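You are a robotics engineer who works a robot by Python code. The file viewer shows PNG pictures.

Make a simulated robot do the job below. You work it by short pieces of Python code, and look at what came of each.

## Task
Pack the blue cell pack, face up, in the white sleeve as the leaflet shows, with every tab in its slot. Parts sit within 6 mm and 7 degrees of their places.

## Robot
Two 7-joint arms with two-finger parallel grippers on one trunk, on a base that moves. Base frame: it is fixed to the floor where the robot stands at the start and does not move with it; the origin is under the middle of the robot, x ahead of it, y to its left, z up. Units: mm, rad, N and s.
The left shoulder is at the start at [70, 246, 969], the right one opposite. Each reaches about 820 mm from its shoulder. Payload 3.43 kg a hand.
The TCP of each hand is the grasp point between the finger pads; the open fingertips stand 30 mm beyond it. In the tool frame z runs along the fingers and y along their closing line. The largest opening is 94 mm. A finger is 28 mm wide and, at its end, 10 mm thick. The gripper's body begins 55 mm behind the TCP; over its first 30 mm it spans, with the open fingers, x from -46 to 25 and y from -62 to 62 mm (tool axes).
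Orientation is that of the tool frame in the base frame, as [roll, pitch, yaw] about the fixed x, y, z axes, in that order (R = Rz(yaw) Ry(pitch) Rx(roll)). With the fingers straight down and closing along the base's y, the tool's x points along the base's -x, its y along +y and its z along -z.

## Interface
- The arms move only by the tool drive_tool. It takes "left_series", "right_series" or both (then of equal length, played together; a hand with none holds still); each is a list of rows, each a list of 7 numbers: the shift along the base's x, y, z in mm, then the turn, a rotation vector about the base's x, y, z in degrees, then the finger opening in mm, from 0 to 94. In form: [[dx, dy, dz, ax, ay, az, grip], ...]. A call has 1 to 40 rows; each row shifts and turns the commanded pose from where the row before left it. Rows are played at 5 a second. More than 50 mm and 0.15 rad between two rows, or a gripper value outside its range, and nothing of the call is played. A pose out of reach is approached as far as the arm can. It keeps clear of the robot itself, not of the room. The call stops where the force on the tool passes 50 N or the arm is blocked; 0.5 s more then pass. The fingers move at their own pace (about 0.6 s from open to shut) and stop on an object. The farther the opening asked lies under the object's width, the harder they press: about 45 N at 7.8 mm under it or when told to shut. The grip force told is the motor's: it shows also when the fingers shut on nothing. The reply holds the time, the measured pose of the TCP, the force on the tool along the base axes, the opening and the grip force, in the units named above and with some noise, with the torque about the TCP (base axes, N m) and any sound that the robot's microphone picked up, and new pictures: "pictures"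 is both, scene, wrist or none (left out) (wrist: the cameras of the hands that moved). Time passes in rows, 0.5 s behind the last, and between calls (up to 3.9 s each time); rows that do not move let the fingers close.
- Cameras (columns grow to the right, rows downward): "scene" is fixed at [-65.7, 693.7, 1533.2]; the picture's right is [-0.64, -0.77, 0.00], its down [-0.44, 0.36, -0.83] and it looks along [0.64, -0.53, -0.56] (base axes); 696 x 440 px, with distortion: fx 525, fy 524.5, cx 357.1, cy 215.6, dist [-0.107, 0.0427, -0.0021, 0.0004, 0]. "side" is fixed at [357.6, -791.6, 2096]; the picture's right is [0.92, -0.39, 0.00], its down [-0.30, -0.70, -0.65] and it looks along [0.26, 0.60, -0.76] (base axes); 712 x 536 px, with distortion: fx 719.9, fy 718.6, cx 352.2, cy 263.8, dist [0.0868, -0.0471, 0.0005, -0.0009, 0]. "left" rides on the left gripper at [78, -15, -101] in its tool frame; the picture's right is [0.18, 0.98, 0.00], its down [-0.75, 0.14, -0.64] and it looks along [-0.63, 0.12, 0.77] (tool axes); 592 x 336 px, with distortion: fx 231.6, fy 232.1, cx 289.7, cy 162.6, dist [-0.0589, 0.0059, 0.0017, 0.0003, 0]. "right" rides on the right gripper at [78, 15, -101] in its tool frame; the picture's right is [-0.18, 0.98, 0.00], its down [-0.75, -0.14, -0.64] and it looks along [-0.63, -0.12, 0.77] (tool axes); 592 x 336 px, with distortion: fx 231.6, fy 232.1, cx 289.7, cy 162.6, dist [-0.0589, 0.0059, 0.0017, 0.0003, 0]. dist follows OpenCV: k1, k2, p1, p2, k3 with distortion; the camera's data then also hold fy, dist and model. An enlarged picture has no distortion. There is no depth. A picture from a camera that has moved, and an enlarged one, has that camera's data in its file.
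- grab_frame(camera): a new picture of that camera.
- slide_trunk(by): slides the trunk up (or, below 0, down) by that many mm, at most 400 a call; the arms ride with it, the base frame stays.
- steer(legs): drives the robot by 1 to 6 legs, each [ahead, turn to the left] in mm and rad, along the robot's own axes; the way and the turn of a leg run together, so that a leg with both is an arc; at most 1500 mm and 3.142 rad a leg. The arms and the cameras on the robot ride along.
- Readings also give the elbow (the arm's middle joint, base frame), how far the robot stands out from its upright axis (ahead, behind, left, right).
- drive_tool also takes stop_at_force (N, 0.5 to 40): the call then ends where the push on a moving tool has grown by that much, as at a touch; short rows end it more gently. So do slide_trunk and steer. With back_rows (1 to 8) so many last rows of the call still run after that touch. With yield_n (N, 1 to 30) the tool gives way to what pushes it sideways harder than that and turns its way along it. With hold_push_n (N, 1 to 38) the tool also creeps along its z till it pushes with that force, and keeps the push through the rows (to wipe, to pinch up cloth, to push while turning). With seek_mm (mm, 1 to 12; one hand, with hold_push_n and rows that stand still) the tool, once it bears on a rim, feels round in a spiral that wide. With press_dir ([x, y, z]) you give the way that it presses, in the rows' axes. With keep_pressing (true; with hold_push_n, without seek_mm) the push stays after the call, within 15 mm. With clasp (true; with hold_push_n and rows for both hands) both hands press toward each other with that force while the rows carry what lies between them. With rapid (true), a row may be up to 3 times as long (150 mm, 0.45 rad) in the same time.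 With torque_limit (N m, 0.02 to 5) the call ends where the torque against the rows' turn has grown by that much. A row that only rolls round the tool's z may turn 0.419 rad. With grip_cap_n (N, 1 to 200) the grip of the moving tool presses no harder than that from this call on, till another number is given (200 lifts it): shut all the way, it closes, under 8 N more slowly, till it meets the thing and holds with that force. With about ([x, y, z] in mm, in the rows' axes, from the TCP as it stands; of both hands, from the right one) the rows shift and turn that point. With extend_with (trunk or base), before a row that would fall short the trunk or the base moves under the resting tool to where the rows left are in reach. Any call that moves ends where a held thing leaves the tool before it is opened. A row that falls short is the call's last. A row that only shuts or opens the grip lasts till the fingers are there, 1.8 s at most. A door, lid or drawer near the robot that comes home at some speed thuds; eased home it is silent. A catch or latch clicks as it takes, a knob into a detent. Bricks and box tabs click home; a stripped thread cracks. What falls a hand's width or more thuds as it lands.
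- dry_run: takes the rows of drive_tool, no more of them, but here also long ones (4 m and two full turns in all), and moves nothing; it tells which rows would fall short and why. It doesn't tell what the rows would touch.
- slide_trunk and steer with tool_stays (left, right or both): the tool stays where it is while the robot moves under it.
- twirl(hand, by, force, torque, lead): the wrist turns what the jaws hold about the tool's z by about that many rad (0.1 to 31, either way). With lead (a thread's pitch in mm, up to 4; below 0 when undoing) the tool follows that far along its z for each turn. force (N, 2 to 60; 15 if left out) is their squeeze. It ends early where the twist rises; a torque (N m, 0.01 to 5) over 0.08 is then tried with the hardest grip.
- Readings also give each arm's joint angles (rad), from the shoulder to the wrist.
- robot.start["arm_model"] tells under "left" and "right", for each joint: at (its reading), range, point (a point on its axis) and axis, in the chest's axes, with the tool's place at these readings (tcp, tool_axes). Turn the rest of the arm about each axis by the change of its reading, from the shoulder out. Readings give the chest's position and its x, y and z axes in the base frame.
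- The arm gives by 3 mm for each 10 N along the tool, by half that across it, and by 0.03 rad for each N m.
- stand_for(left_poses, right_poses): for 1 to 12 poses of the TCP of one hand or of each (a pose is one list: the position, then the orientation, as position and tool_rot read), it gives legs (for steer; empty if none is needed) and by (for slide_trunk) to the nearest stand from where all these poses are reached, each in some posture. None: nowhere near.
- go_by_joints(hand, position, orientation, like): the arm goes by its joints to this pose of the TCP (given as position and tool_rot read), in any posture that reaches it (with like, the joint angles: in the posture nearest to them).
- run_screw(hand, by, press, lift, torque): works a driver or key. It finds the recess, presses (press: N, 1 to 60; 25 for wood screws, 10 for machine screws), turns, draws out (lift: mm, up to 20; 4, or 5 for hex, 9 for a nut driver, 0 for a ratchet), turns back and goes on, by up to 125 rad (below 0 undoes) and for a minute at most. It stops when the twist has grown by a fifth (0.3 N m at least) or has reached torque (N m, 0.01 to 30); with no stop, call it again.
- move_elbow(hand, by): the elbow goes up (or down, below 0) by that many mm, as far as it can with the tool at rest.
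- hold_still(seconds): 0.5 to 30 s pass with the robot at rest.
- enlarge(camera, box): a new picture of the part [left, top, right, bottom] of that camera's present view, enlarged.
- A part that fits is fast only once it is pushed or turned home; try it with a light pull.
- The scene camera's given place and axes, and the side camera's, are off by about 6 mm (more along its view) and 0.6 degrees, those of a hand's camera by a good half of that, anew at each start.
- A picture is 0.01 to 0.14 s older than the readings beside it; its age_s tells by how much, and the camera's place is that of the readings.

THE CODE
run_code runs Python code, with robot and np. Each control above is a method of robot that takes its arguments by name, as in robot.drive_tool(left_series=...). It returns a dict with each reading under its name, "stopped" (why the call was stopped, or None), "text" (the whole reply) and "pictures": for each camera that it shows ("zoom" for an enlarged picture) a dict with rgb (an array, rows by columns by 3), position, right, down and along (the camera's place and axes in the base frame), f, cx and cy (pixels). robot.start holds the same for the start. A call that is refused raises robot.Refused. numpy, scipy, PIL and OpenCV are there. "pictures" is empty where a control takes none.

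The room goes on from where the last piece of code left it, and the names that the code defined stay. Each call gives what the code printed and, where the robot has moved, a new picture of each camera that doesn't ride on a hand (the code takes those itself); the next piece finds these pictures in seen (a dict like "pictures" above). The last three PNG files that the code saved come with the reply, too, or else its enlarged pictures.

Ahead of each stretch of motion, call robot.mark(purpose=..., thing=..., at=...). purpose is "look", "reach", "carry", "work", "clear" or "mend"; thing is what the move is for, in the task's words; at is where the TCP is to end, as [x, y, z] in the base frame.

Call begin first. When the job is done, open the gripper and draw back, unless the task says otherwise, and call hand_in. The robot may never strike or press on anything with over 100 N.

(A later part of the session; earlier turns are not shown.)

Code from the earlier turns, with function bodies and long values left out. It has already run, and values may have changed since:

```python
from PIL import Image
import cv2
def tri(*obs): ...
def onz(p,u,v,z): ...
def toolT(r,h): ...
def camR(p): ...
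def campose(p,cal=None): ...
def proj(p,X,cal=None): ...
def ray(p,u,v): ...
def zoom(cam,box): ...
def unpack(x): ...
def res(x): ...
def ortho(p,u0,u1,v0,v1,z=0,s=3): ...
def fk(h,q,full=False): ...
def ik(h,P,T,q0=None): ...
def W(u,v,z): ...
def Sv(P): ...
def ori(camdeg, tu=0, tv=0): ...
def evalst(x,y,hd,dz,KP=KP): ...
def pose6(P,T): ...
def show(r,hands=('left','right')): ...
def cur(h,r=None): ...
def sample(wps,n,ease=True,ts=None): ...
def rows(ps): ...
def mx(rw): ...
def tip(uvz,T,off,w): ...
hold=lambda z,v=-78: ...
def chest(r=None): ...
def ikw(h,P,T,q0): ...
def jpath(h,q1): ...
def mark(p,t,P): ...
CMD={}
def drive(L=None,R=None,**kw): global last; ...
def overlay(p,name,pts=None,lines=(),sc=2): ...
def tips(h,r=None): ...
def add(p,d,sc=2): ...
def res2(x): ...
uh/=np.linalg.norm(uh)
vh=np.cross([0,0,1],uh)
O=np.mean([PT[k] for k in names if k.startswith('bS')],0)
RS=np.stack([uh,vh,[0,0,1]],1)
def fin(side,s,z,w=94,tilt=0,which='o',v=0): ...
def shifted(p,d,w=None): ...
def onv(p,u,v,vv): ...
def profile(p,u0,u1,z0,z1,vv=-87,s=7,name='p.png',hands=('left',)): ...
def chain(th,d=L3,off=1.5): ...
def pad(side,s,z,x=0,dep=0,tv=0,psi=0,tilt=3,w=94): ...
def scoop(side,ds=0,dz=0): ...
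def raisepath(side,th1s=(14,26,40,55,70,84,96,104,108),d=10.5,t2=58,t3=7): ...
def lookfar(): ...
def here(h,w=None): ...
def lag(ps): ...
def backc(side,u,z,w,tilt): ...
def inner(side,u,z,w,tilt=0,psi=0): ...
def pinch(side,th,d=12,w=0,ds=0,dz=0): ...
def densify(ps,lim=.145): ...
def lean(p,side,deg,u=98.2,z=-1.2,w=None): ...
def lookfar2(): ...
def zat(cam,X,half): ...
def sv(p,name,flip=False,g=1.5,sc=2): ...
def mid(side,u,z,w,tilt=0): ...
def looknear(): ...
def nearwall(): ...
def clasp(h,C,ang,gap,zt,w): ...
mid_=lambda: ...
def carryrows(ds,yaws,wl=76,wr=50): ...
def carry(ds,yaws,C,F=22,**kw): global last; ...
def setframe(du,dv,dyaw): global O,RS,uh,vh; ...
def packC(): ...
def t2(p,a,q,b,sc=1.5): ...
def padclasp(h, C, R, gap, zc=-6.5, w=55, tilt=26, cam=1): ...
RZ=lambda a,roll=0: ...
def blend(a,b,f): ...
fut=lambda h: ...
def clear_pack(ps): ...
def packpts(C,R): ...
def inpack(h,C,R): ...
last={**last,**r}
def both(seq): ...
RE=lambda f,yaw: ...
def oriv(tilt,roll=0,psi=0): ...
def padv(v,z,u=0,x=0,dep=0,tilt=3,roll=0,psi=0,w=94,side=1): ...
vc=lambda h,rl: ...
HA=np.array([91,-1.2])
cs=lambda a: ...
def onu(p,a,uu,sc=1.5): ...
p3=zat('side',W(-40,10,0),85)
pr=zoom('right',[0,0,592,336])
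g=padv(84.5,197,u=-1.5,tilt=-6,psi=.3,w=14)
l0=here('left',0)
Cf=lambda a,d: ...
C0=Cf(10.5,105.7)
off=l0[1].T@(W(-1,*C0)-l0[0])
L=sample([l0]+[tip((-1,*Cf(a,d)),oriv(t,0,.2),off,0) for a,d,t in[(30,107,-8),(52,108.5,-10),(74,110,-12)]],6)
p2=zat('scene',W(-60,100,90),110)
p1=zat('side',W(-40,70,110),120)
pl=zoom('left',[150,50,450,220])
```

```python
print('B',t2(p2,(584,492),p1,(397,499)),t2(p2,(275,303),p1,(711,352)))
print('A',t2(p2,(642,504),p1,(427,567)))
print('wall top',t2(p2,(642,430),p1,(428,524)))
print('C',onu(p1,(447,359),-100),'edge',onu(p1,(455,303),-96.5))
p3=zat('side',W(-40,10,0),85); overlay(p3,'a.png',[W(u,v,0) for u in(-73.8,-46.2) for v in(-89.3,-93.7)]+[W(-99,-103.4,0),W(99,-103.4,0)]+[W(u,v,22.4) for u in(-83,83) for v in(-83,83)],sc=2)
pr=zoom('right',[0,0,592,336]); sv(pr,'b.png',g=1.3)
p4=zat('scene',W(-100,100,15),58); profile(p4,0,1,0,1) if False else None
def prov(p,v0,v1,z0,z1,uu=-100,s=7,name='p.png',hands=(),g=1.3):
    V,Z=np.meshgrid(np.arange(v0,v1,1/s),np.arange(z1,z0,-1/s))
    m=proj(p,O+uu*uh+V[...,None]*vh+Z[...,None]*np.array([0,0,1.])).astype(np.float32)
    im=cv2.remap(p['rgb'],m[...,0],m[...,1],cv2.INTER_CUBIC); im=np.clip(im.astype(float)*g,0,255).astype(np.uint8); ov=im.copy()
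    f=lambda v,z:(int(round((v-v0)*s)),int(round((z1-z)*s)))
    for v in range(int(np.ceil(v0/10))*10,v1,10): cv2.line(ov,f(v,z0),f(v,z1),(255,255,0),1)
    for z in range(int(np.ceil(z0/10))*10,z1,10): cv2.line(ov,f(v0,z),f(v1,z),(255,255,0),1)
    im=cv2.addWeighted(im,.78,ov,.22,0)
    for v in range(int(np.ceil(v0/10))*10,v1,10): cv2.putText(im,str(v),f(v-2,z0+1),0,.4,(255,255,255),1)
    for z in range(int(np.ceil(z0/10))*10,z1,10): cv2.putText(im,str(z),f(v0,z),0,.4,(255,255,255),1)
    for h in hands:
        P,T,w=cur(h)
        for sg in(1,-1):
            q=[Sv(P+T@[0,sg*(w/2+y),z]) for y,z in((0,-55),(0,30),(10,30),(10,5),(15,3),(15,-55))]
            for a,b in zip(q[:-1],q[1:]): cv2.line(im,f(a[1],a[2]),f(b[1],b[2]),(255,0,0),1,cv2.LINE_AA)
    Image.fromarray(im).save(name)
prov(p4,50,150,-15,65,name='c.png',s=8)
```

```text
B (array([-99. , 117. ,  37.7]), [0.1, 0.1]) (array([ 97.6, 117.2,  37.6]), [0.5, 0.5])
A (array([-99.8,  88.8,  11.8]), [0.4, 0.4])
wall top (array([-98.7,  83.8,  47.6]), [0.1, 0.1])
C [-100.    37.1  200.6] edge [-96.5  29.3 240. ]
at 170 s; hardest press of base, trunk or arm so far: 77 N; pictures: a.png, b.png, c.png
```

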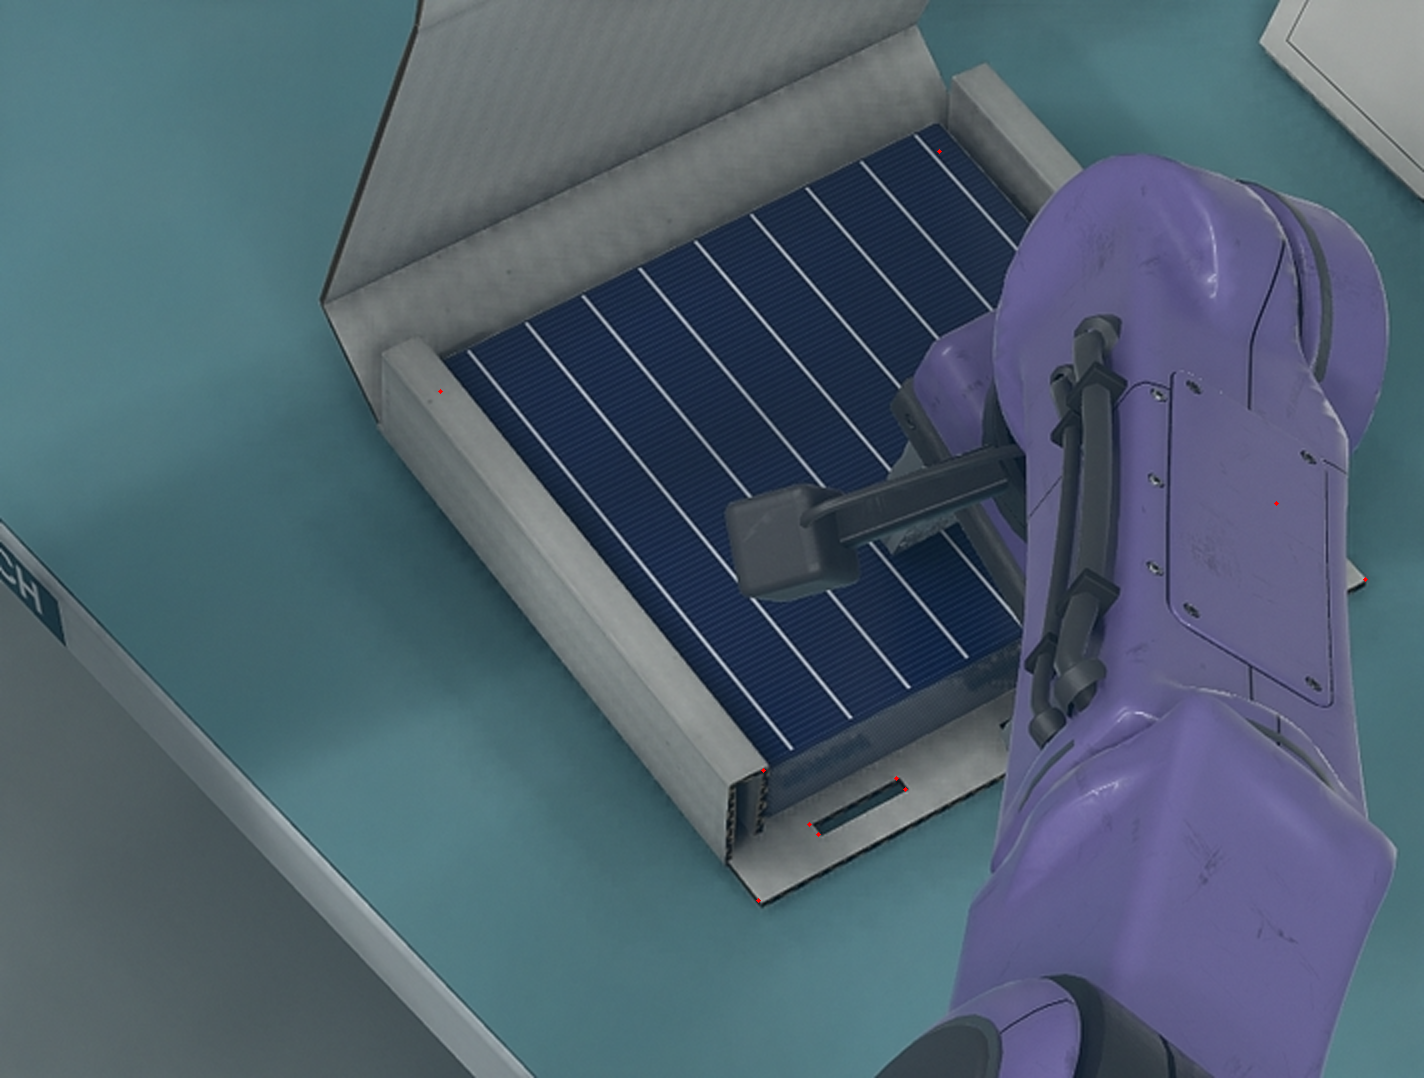

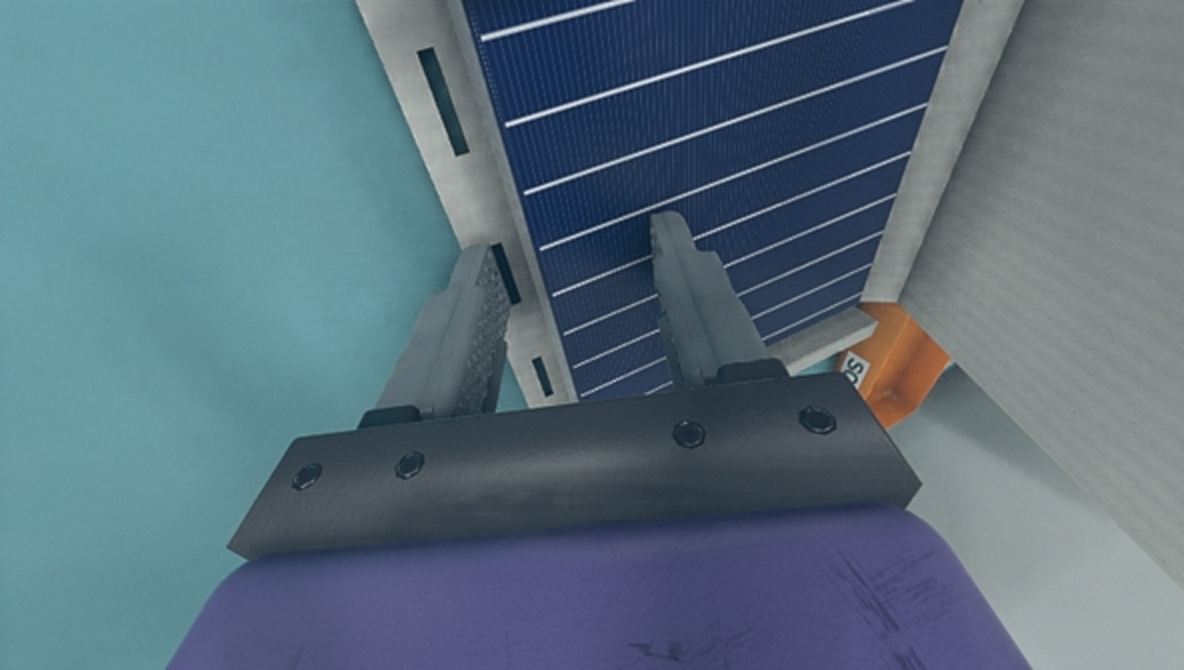

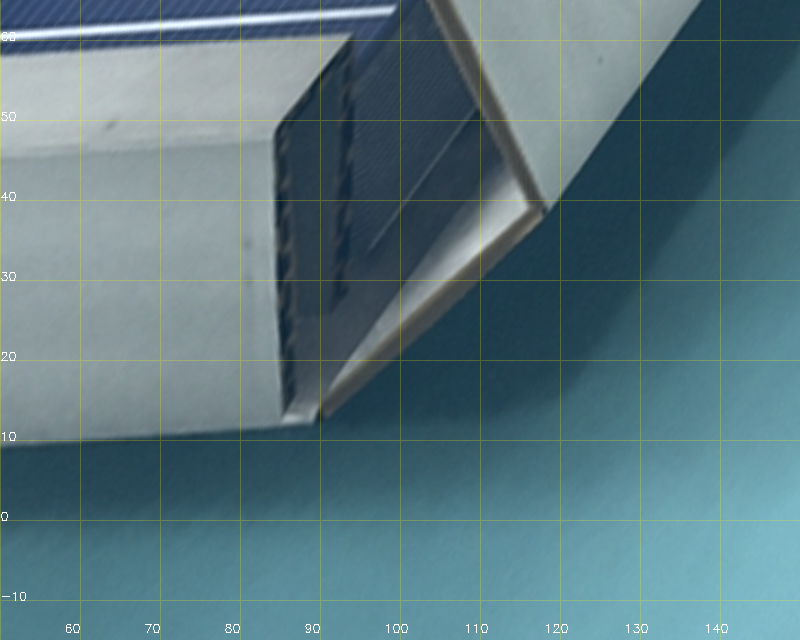

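```python
c=CMD['left']
L=sample([c,shifted(c,[-1,-2,-11]),shifted(c,[-1,-5,-20.5])],5)
mark('work','white sleeve: fold the lid over',L[-1][0])
r=drive(L)
print([Sv(t) for t in tips('left')])
p4=zat('scene',W(-100,100,15),58); prov(p4,50,150,-15,65,name='a.png',s=8)
p1=zat('side',W(-40,70,110),120); sv(p1,'b.png',g=1.1,sc=1.5)
```

```text
stopped: None t 171.2
left uvz [  0.4  24.6 228.3] F [ 1.8  2.3 -1.2] M [0.4, -0.08, -0.08] w 2.1 g 45.3 q [2.68, 0.45, 0.83, 1.4, 0.04, -2.32, 1.52]
right uvz [ -0.9 -81.7  43.6] F [-1.1 -2.1 14.5] M [-0.47, 0.06, 0.03] w 54.8 g 0.1 q [2.29, 0.06, 0.96, 1.44, -0.15, -1.04, 1.08]
>> ["left joints allow a turn about the tool's z of: [5.061, -2.269]", 'hardest press of base, trunk or arm so far: 77 N', 'stops so far: 1']
[array([-13.2,  32.1, 199.3]), array([-13.2,  30.1, 198.8]), array([ 13.8,  32.3, 199.3]), array([ 13.8,  30.2, 198.8])]
at 171 s; hardest press of base, trunk or arm so far: 77 N; pictures: scene, side, a.png, b.png
```

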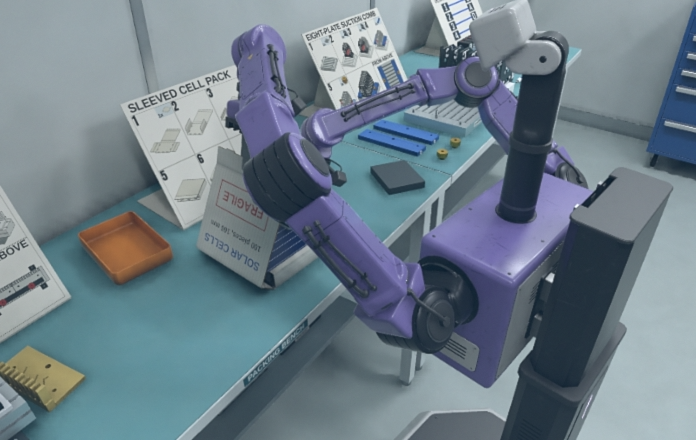

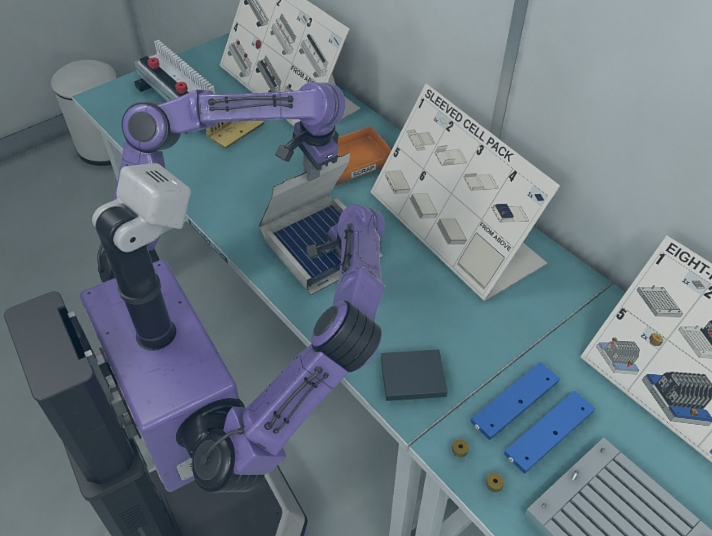

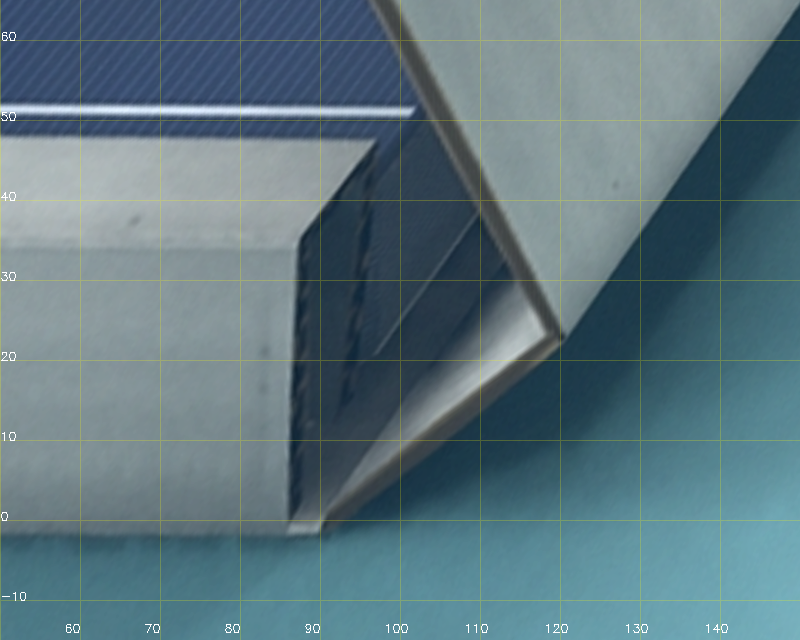

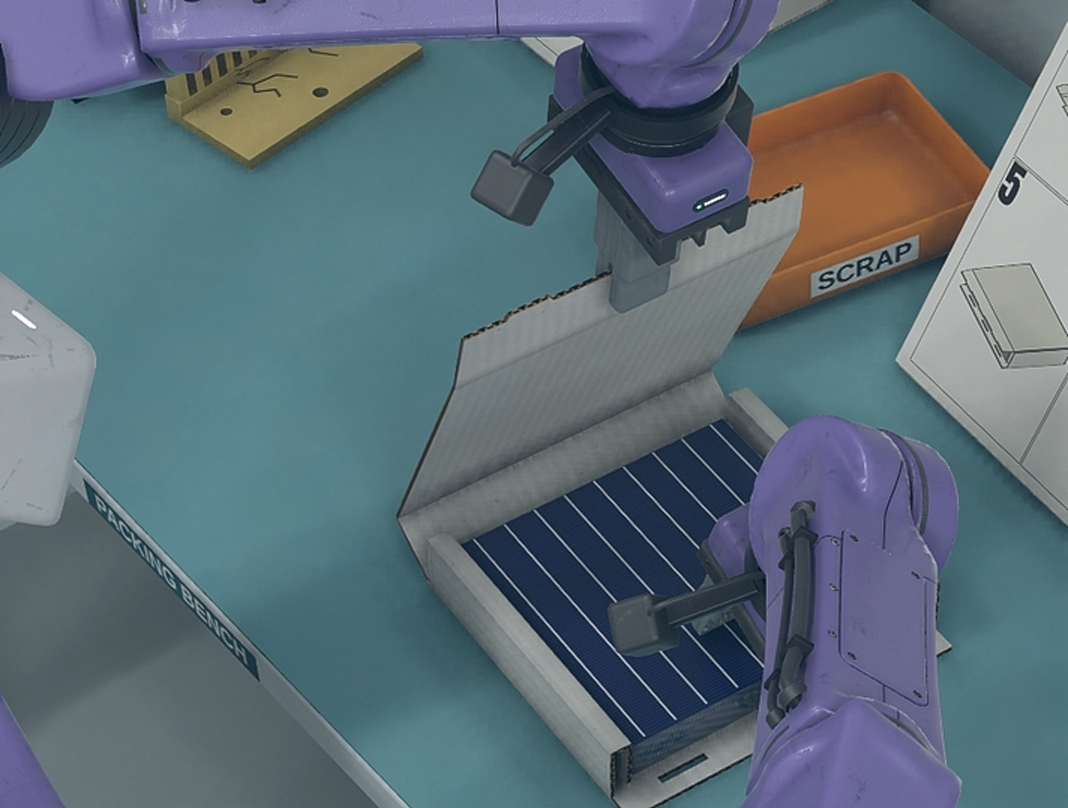

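```python
l0=here('left',0); r0=here('right',55); rc=CMD['right']
B0=np.array([121,19.5])
lp=lambda r_,a,t,w: padv(*(B0+r_*cs(a)+1.2*cs(a-90)),u=-1,tilt=t,w=w,psi=.2)
l1=shifted(l0,[0,-2,-3],9)
L=[l0]+sample([l1,lp(182,123,-1,30),lp(173,135,15,62),lp(170,151,32,85)],11)
rw=padv(-200,75,u=-2,tilt=30,w=55,side=-1,psi=.2)
R=[rc]+sample([rc,shifted(rc,[0,-8,26]),rw],8)+[rw]*3
print(len(L),len(R),mx(rows(L)),mx(rows(R)),robot.dry_run(left_series=rows(L),right_series=rows(R))['text'])
print(ikw('right',rw[0],rw[1],np.array(last['right_joint angles'])))
for a,b in zip(L,R): print(Sv(a[0]+a[1]@[0,a[2]/2,30])[1:],Sv(a[0]+a[1]@[0,-a[2]/2-10,30])[1:],round(a[2]),'|',Sv(b[0]+b[1]@[0,37,30])[1:],Sv(b[0]+b[1]@[0,62,-55])[1:])
```

```text
13 13 (np.float64(13.9), np.float64(0.101)) (np.float64(25.4), np.float64(0.019)) every row is in reach
(array([ 2.2,  0.5,  1.3,  1.6, -0.3, -1.4,  1.2]), np.float64(0.01589660758713887), np.float64(0.8046282005899941))
[ 31.2 199. ] [ 21.4 196.8] 0 | [-33.7  25.8] [-48.8 113.1]
[ 33.5 197. ] [ 15.  192.8] 9 | [-33.7  25.8] [-48.8 113.1]
[ 32.3 193.3] [ 10.8 189.2] 12 | [-35.6  34.9] [-50.6 122.1]
[ 29.8 187. ] [  2.9 183.2] 17 | [-40.7  49.9] [-55.7 137.2]
[ 25.9 178.4] [ -8.7 176.1] 25 | [-51.   64.5] [-66.2 151.7]
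[ 20.3 168.7] [-23.9 169.6] 34 | [-67.7  80.1] [-83.7 167.2]
[ 12.4 158.7] [-43.2 165.3] 46 | [-89.6  93.4] [-106.9  180.3]
[  3.3 147.8] [-62.8 162.5] 58 | [-113.   102.1] [-131.8  188.6]
[ -5.2 135.8] [-78.4 159.8] 67 | [-132.8  106.1] [-152.9  192.4]
[-13.  124.3] [-90.5 157.4] 74 | [-144.1  107.2] [-165.   193.4]
[-19.5 114.4] [-99.2 155.6] 80 | [-144.1  107.2] [-165.   193.4]
[-24.4 107.1] [-104.8  154.1] 83 | [-144.1  107.2] [-165.   193.4]
[-27.1 103. ] [-107.7  153.3] 85 | [-144.1  107.2] [-165.   193.4]
at 171 s; hardest press of base, trunk or arm so far: 77 N; pictures: scene, side
```

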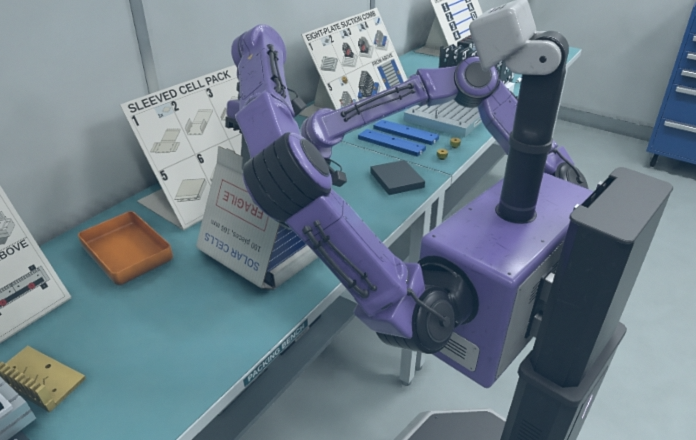

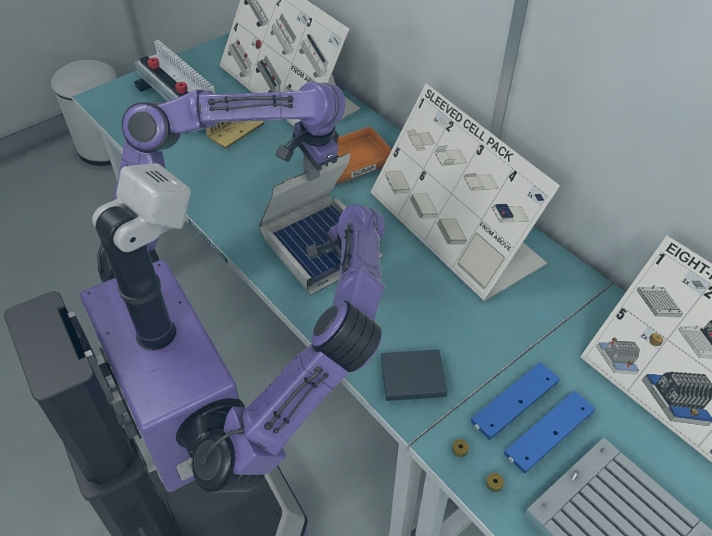

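```python
mark('work','white sleeve: fold the lid over',L[-1][0])
r=drive(L,R)
print([Sv(t) for t in tips('left')])
p4=zat('scene',W(-100,100,15),58); prov(p4,50,150,-15,65,name='a.png',s=8)
p1=zat('side',W(-40,10,70),110); sv(p1,'b.png',g=1.1,sc=1.5)
prov(p1,-130,150,-15,170,name='c.png',s=4,hands=('left',))
```

```text
stopped: None t 173.9
left uvz [ -1.7 -49.1 152.8] F [0.9 1.4 0.1] M [0.09, -0.06, -0.06] w 83.4 g 0.1 q [2.43, 0.86, 1.05, 1.72, -0.2, -1.5, 1.21]
right uvz [  -2.1 -189.5  114.2] F [ 0.3 -0.2  0.1] M [-0.02, -0.03, -0.02] w 55.3 g 0.1 q [2.39, 0.4, 0.97, 1.56, -0.06, -1.26, 1.02]
>> ["left joints allow a turn about the tool's z of: [5.061, -2.618]", "right joints allow a turn about the tool's z of: [2.618, -5.061]", 'hardest press of base, trunk or arm so far: 77 N', 'stops so far: 1']
[array([-15.2, -30.1, 105.1]), array([ -15.1, -100.4,  149.9]), array([ 11.8, -30. , 105.1]), array([  11.9, -100.3,  149.9])]
at 174 s; hardest press of base, trunk or arm so far: 77 N; pictures: scene, side, a.png, b.png, c.png
```

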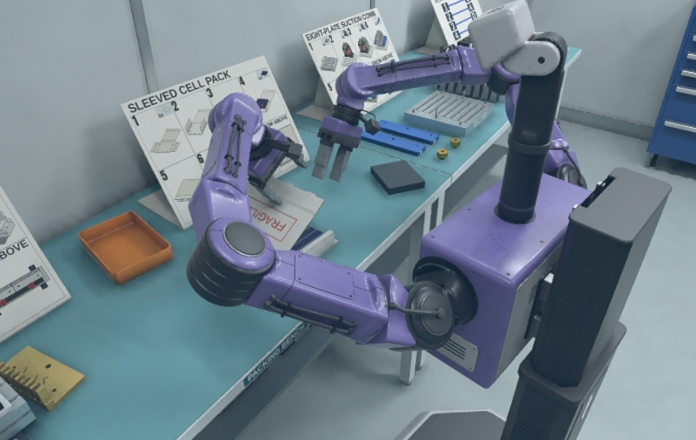

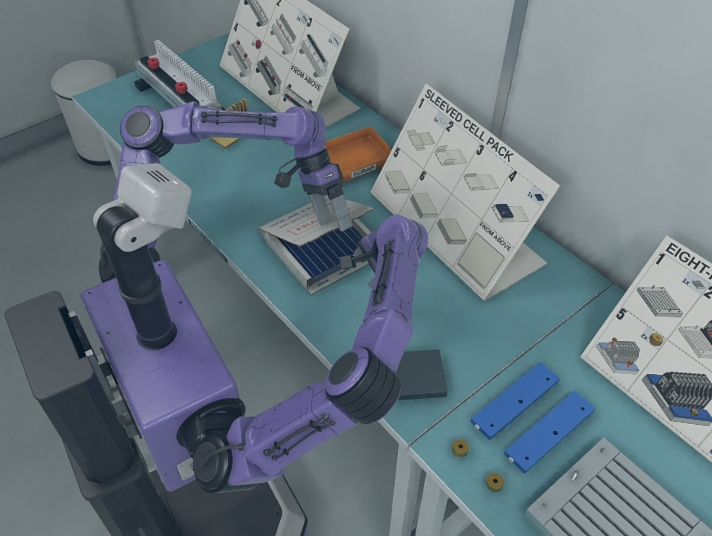

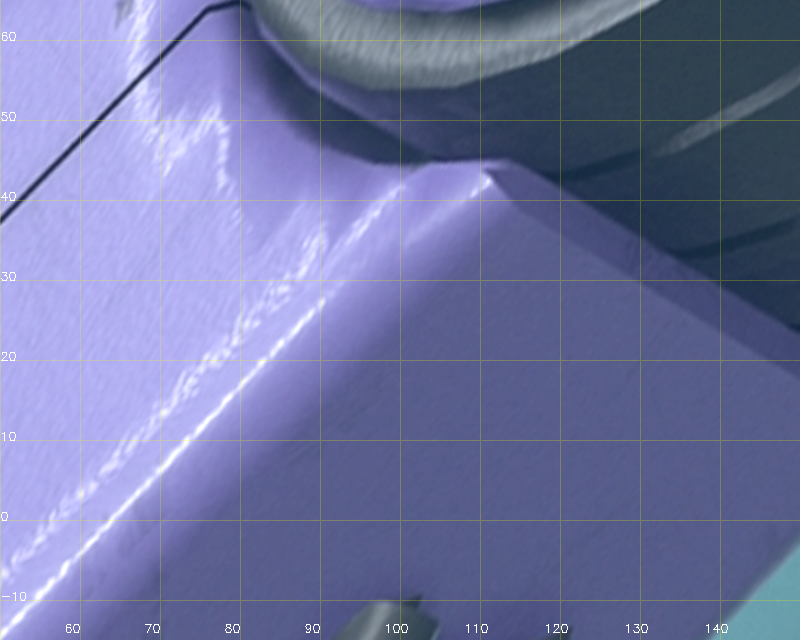

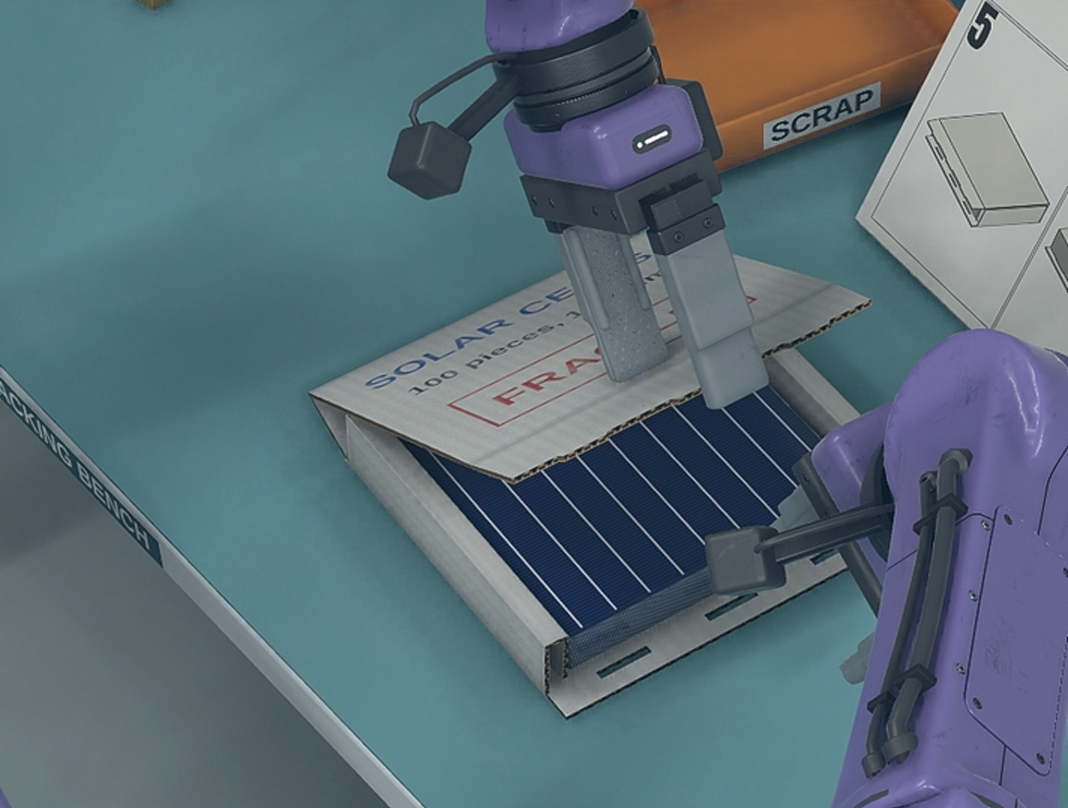

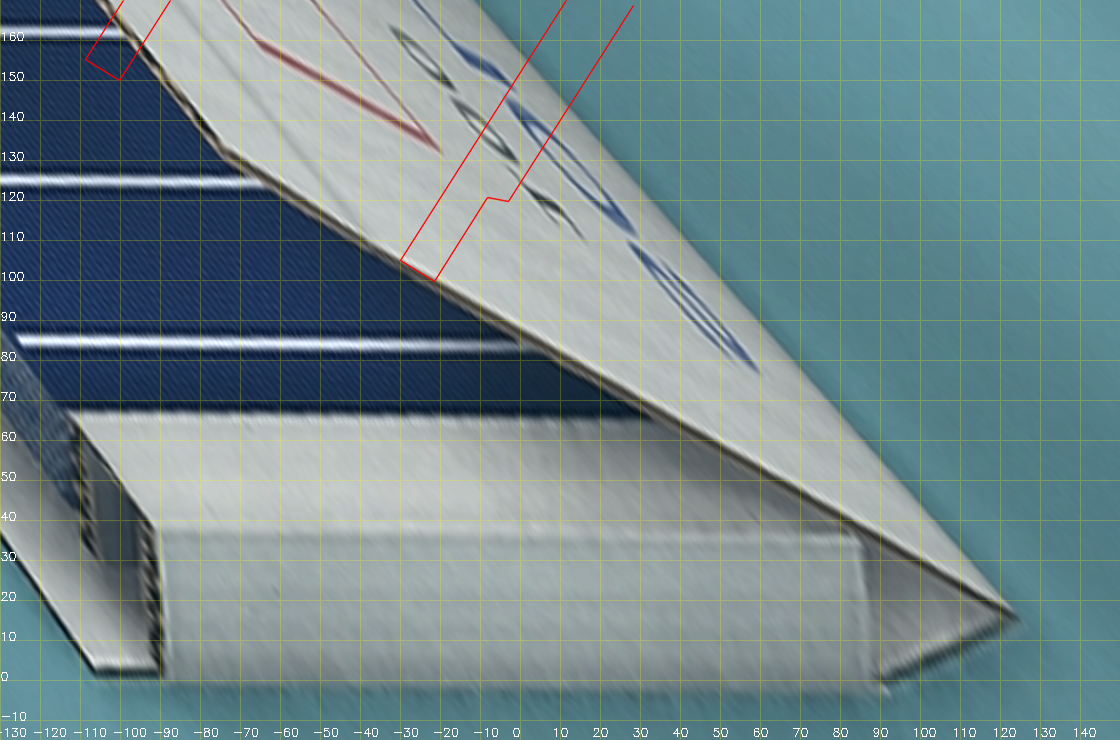

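```python
l0=here('left',85)
K=np.array([124.5,16.5]); ld=150.2
lq=lambda r_,n,t=35.5: padv(*(K+r_*cs(ld)+n*cs(ld-90)),u=-1,tilt=t,w=85,psi=.2)
L=[l0]+[lq(*a) for a in[(174,.3,34),(166,.7,35.5),(153,1),(135,1.5),(113,2.5),(89,4),(65,5),(43,5),(23,4.5),(8,4),(-2,2.5),(-6,-1.5),(-6,-5.5)]]
print(mx(rows(L)),robot.dry_run(left_series=rows(L))['text'])
mark('work','white sleeve: hold the lid and reach behind the back wall',L[-1][0])
r=drive(L)
print([Sv(t) for t in tips('left')])
p1=zat('side',W(-60,70,50),60); prov(p1,10,150,-15,90,name='a.png',s=7,hands=('left',))
pl=zoom('left',[0,0,592,336]); sv(pl,'b.png',g=1.2,sc=2)
p4=zat('scene',W(-30,100,25),80); sv(p4,'c.png',g=1,sc=1.5)
```

```text
(np.float64(24.0), np.float64(0.026)) every row is in reach
stopped: None t 176.8
left uvz [ -0.3 111.7  56.9] F [-1.2  1.2  1.8] M [-0.06, 0.01, -0.05] w 85.9 g 0.1 q [2.37, 1.31, 0.92, 1.78, -0.31, -1.64, 0.94]
right uvz [  -2.6 -189.9  114.4] F [ 0.5 -0.3  0.4] M [0.01, 0.02, 0.0] w 55.3 g 0.0 q [2.39, 0.4, 0.97, 1.56, -0.06, -1.26, 1.02]
>> ["left joints allow a turn about the tool's z of: [4.014, -3.142]", 'hardest press of base, trunk or arm so far: 77 N', 'stops so far: 1']
[array([-13.8, 129. ,   7.4]), array([-13.8,  59.4,  57.7]), array([ 13.2, 129. ,   7.4]), array([13.2, 59.4, 57.7])]
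at 177 s; hardest press of base, trunk or arm so far: 77 N; pictures: scene, side, a.png, b.png, c.png
```

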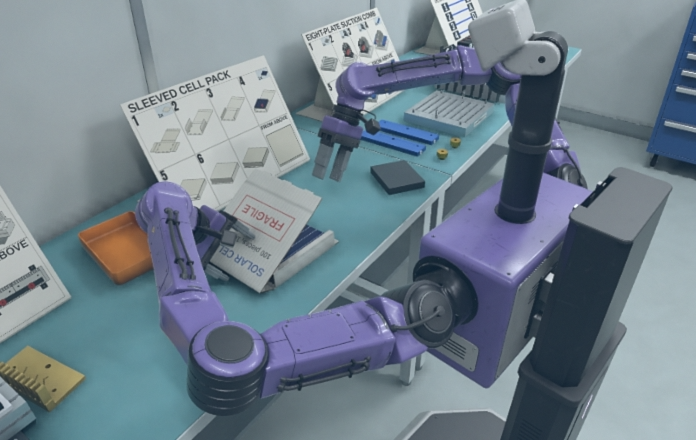

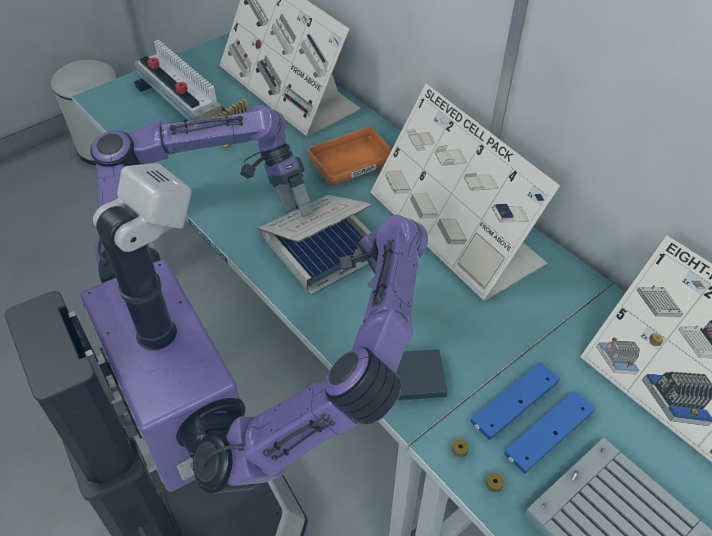

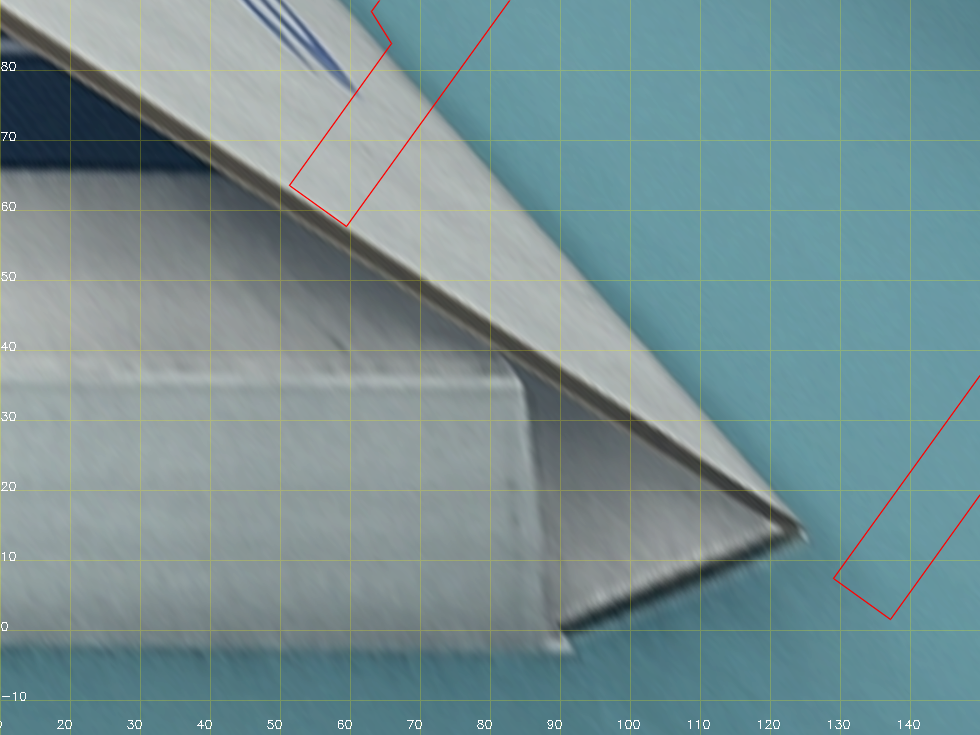

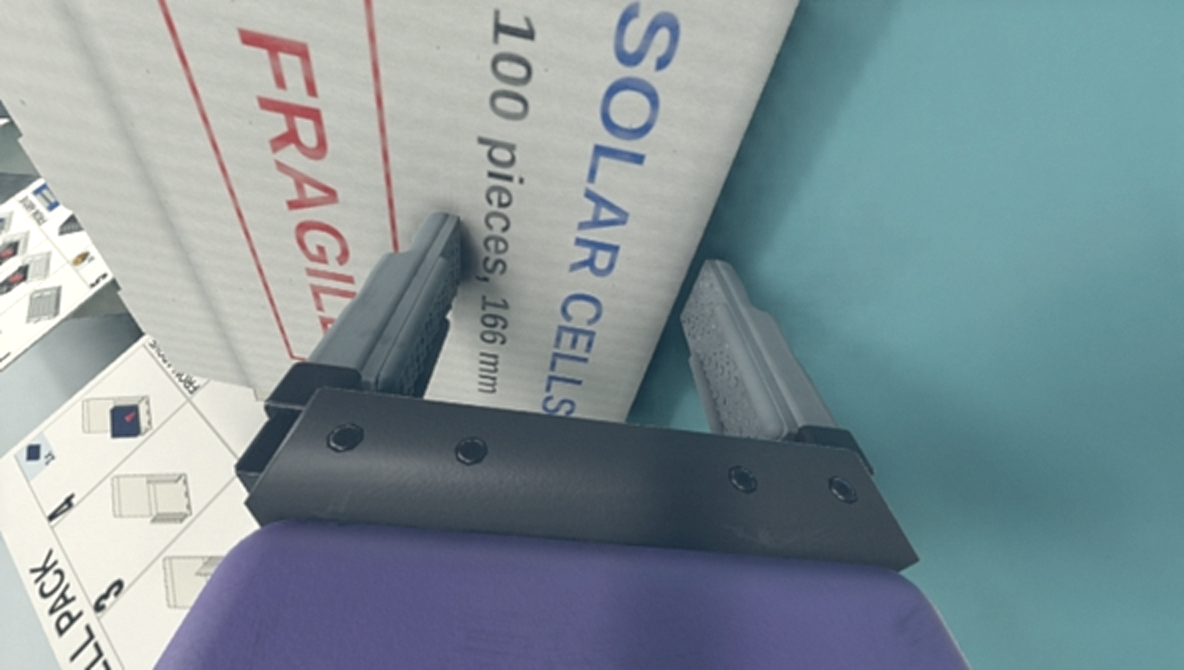

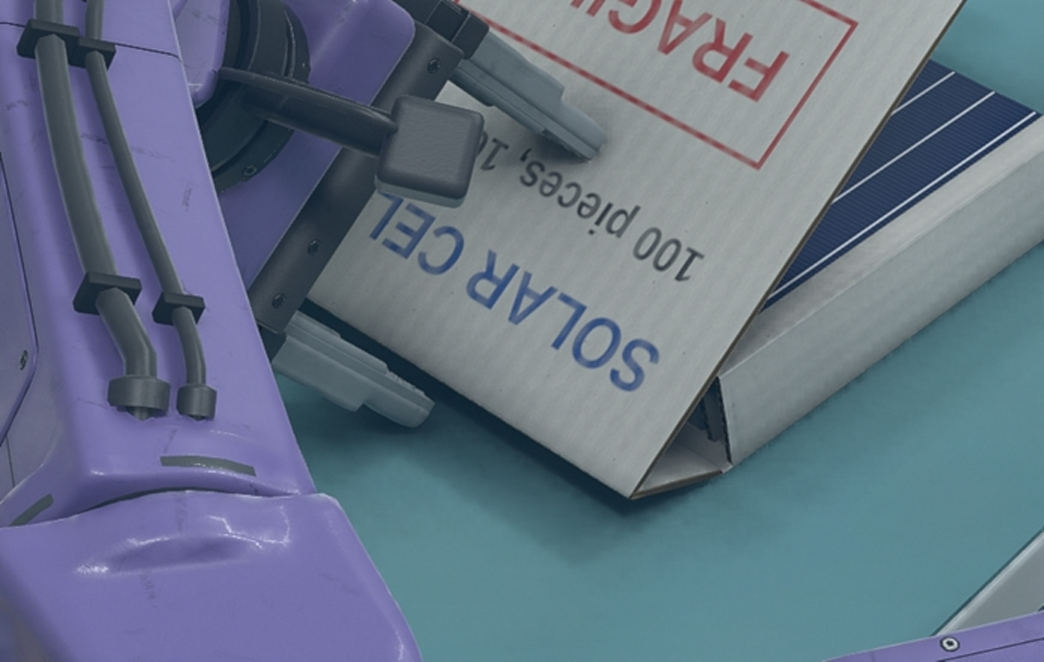

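```python
print(onu(p4,(630,499),-100),onu(p4,(725,473),-100))
l0=here('left',85)
A0=np.array([90,-1.2])
kp=lambda a,t,dep=7,rr=38.5: padv(*(A0+rr*cs(a)),u=-.5,dep=dep,tilt=t,w=85,psi=.2)
L=sample([l0,kp(22,38.5),kp(32,36.5),kp(44,33),kp(58,28.5)],8)
print(mx(rows(L)),robot.dry_run(left_series=rows(L))['text'])
mark('work','white sleeve: raise the back wall',L[-1][0])
r=drive(L)
print([Sv(t) for t in tips('left')])
p4=zat('scene',W(-100,100,15),58); prov(p4,40,150,-15,75,name='a.png',s=8,hands=('left',))
SL=lambda:[W(u+c,v,0) for c in(-60,0,60) for u in(-13.8,13.8) for v in(-89.3,-93.7)]+[W(-99,-103.4,0),W(99,-103.4,0)]
p3=zat('side',W(-40,10,30),90); overlay(p3,'b.png',SL()+[W(u,-83,22.4) for u in(-83,83)],sc=1.5)
```

```text
[-100.   125.4   13.5] [-100.    89.    -2.1]
(np.float64(6.4), np.float64(0.041)) every row is in reach
stopped: None t 178.9
left uvz [-1.8 82.2 72.5] F [0.8 1.7 1. ] M [0.01, -0.02, 0.01] w 85.9 g 0.0 q [2.4, 1.2, 0.96, 1.81, -0.36, -1.66, 1.09]
right uvz [  -2.4 -189.8  114.3] F [ 0.5  0.2 -0.3] M [-0.01, 0.01, 0.01] w 55.3 g 0.0 q [2.39, 0.4, 0.97, 1.56, -0.06, -1.26, 1.02]
>> ["left joints allow a turn about the tool's z of: [4.363, -3.142]", 'hardest press of base, trunk or arm so far: 77 N', 'stops so far: 1']
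[array([-15.4, 105.6,  25.6]), array([-14.9,  30.1,  66.6]), array([ 11.6, 105.7,  25.6]), array([12.1, 30.3, 66.6])]
at 179 s; hardest press of base, trunk or arm so far: 77 N; pictures: scene, side, a.png, b.png
```

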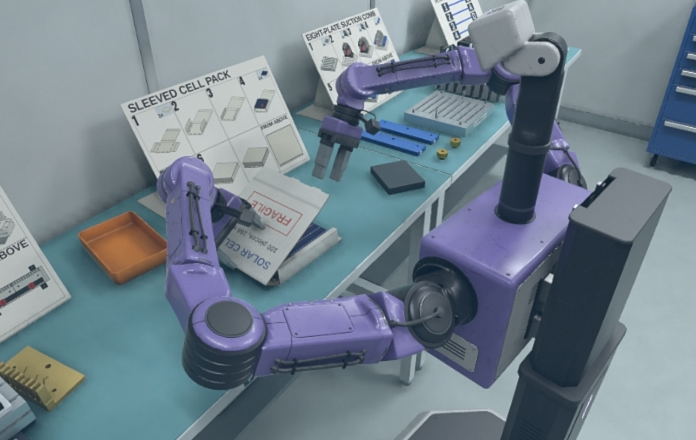

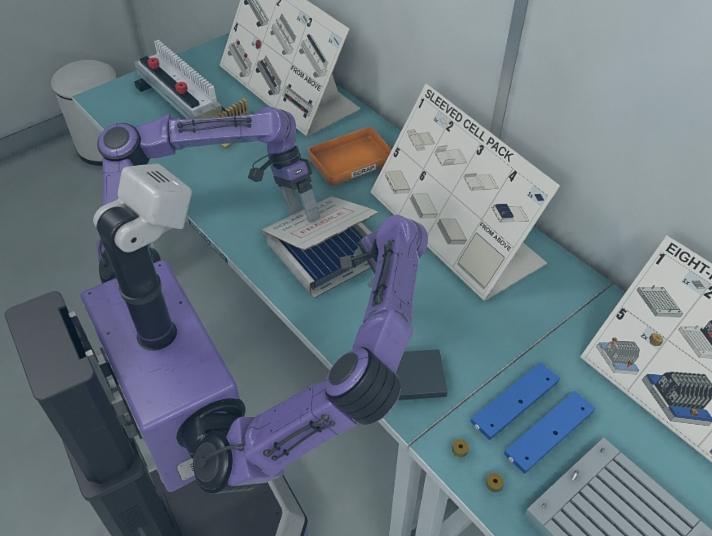

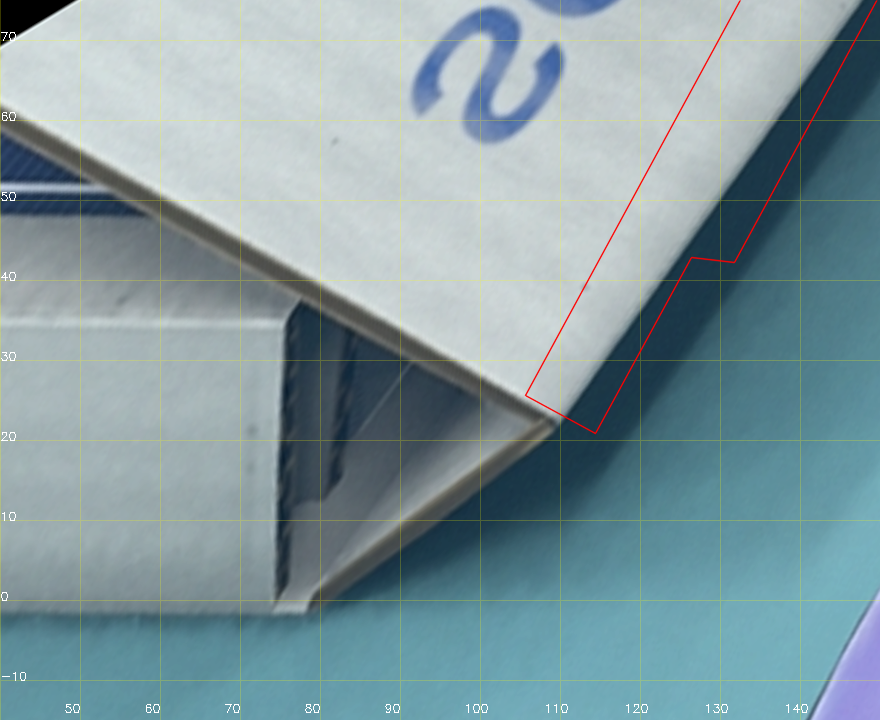

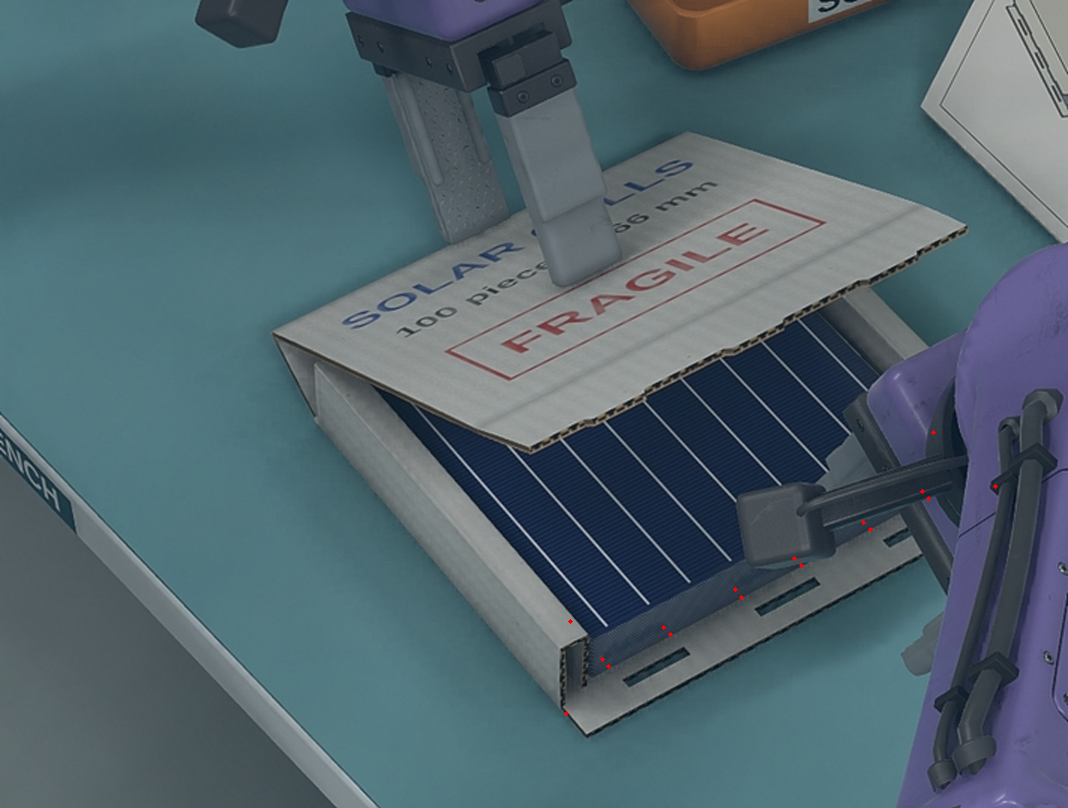

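```python
f=lambda x:(x+.5)/1.5-.5
for a in[(587,735),(622,681),(628,687),(683,647),(690,654),(755,610),(761,617),(814,578),(821,584)]: print(Sv(onz(p3,f(a[0]),f(a[1]),O[2])))
setframe(-0.3,-11.7,0)
pr=zoom('right',[150,0,592,250]); overlay(pr,'a.png',SL(),sc=2)
p3=zat('side',W(-20,-90,0),60); overlay(p3,'b.png',SL()+[W(u,-83,22.4) for u in(-83,83)],sc=2)
p4=zat('scene',W(-60,0,15),90); overlay(p4,'c.png',SL()+[W(-100,v,z) for v in(-88,88) for z in(-2.4,34)],sc=2)
```

```text
[ -98.1 -116.5    0. ]
[ -73.4 -102.4    0. ]
[ -73.2 -106.1    0. ]
[ -45.6 -101.7    0. ]
[ -45.3 -106.1    0. ]
[ -13.1 -102.2    0. ]
[ -13.2 -106.3    0. ]
[  14.3 -101.8    0. ]
[  14.8 -105.8    0. ]
at 179 s; hardest press of base, trunk or arm so far: 77 N; pictures: a.png, b.png, c.png
```

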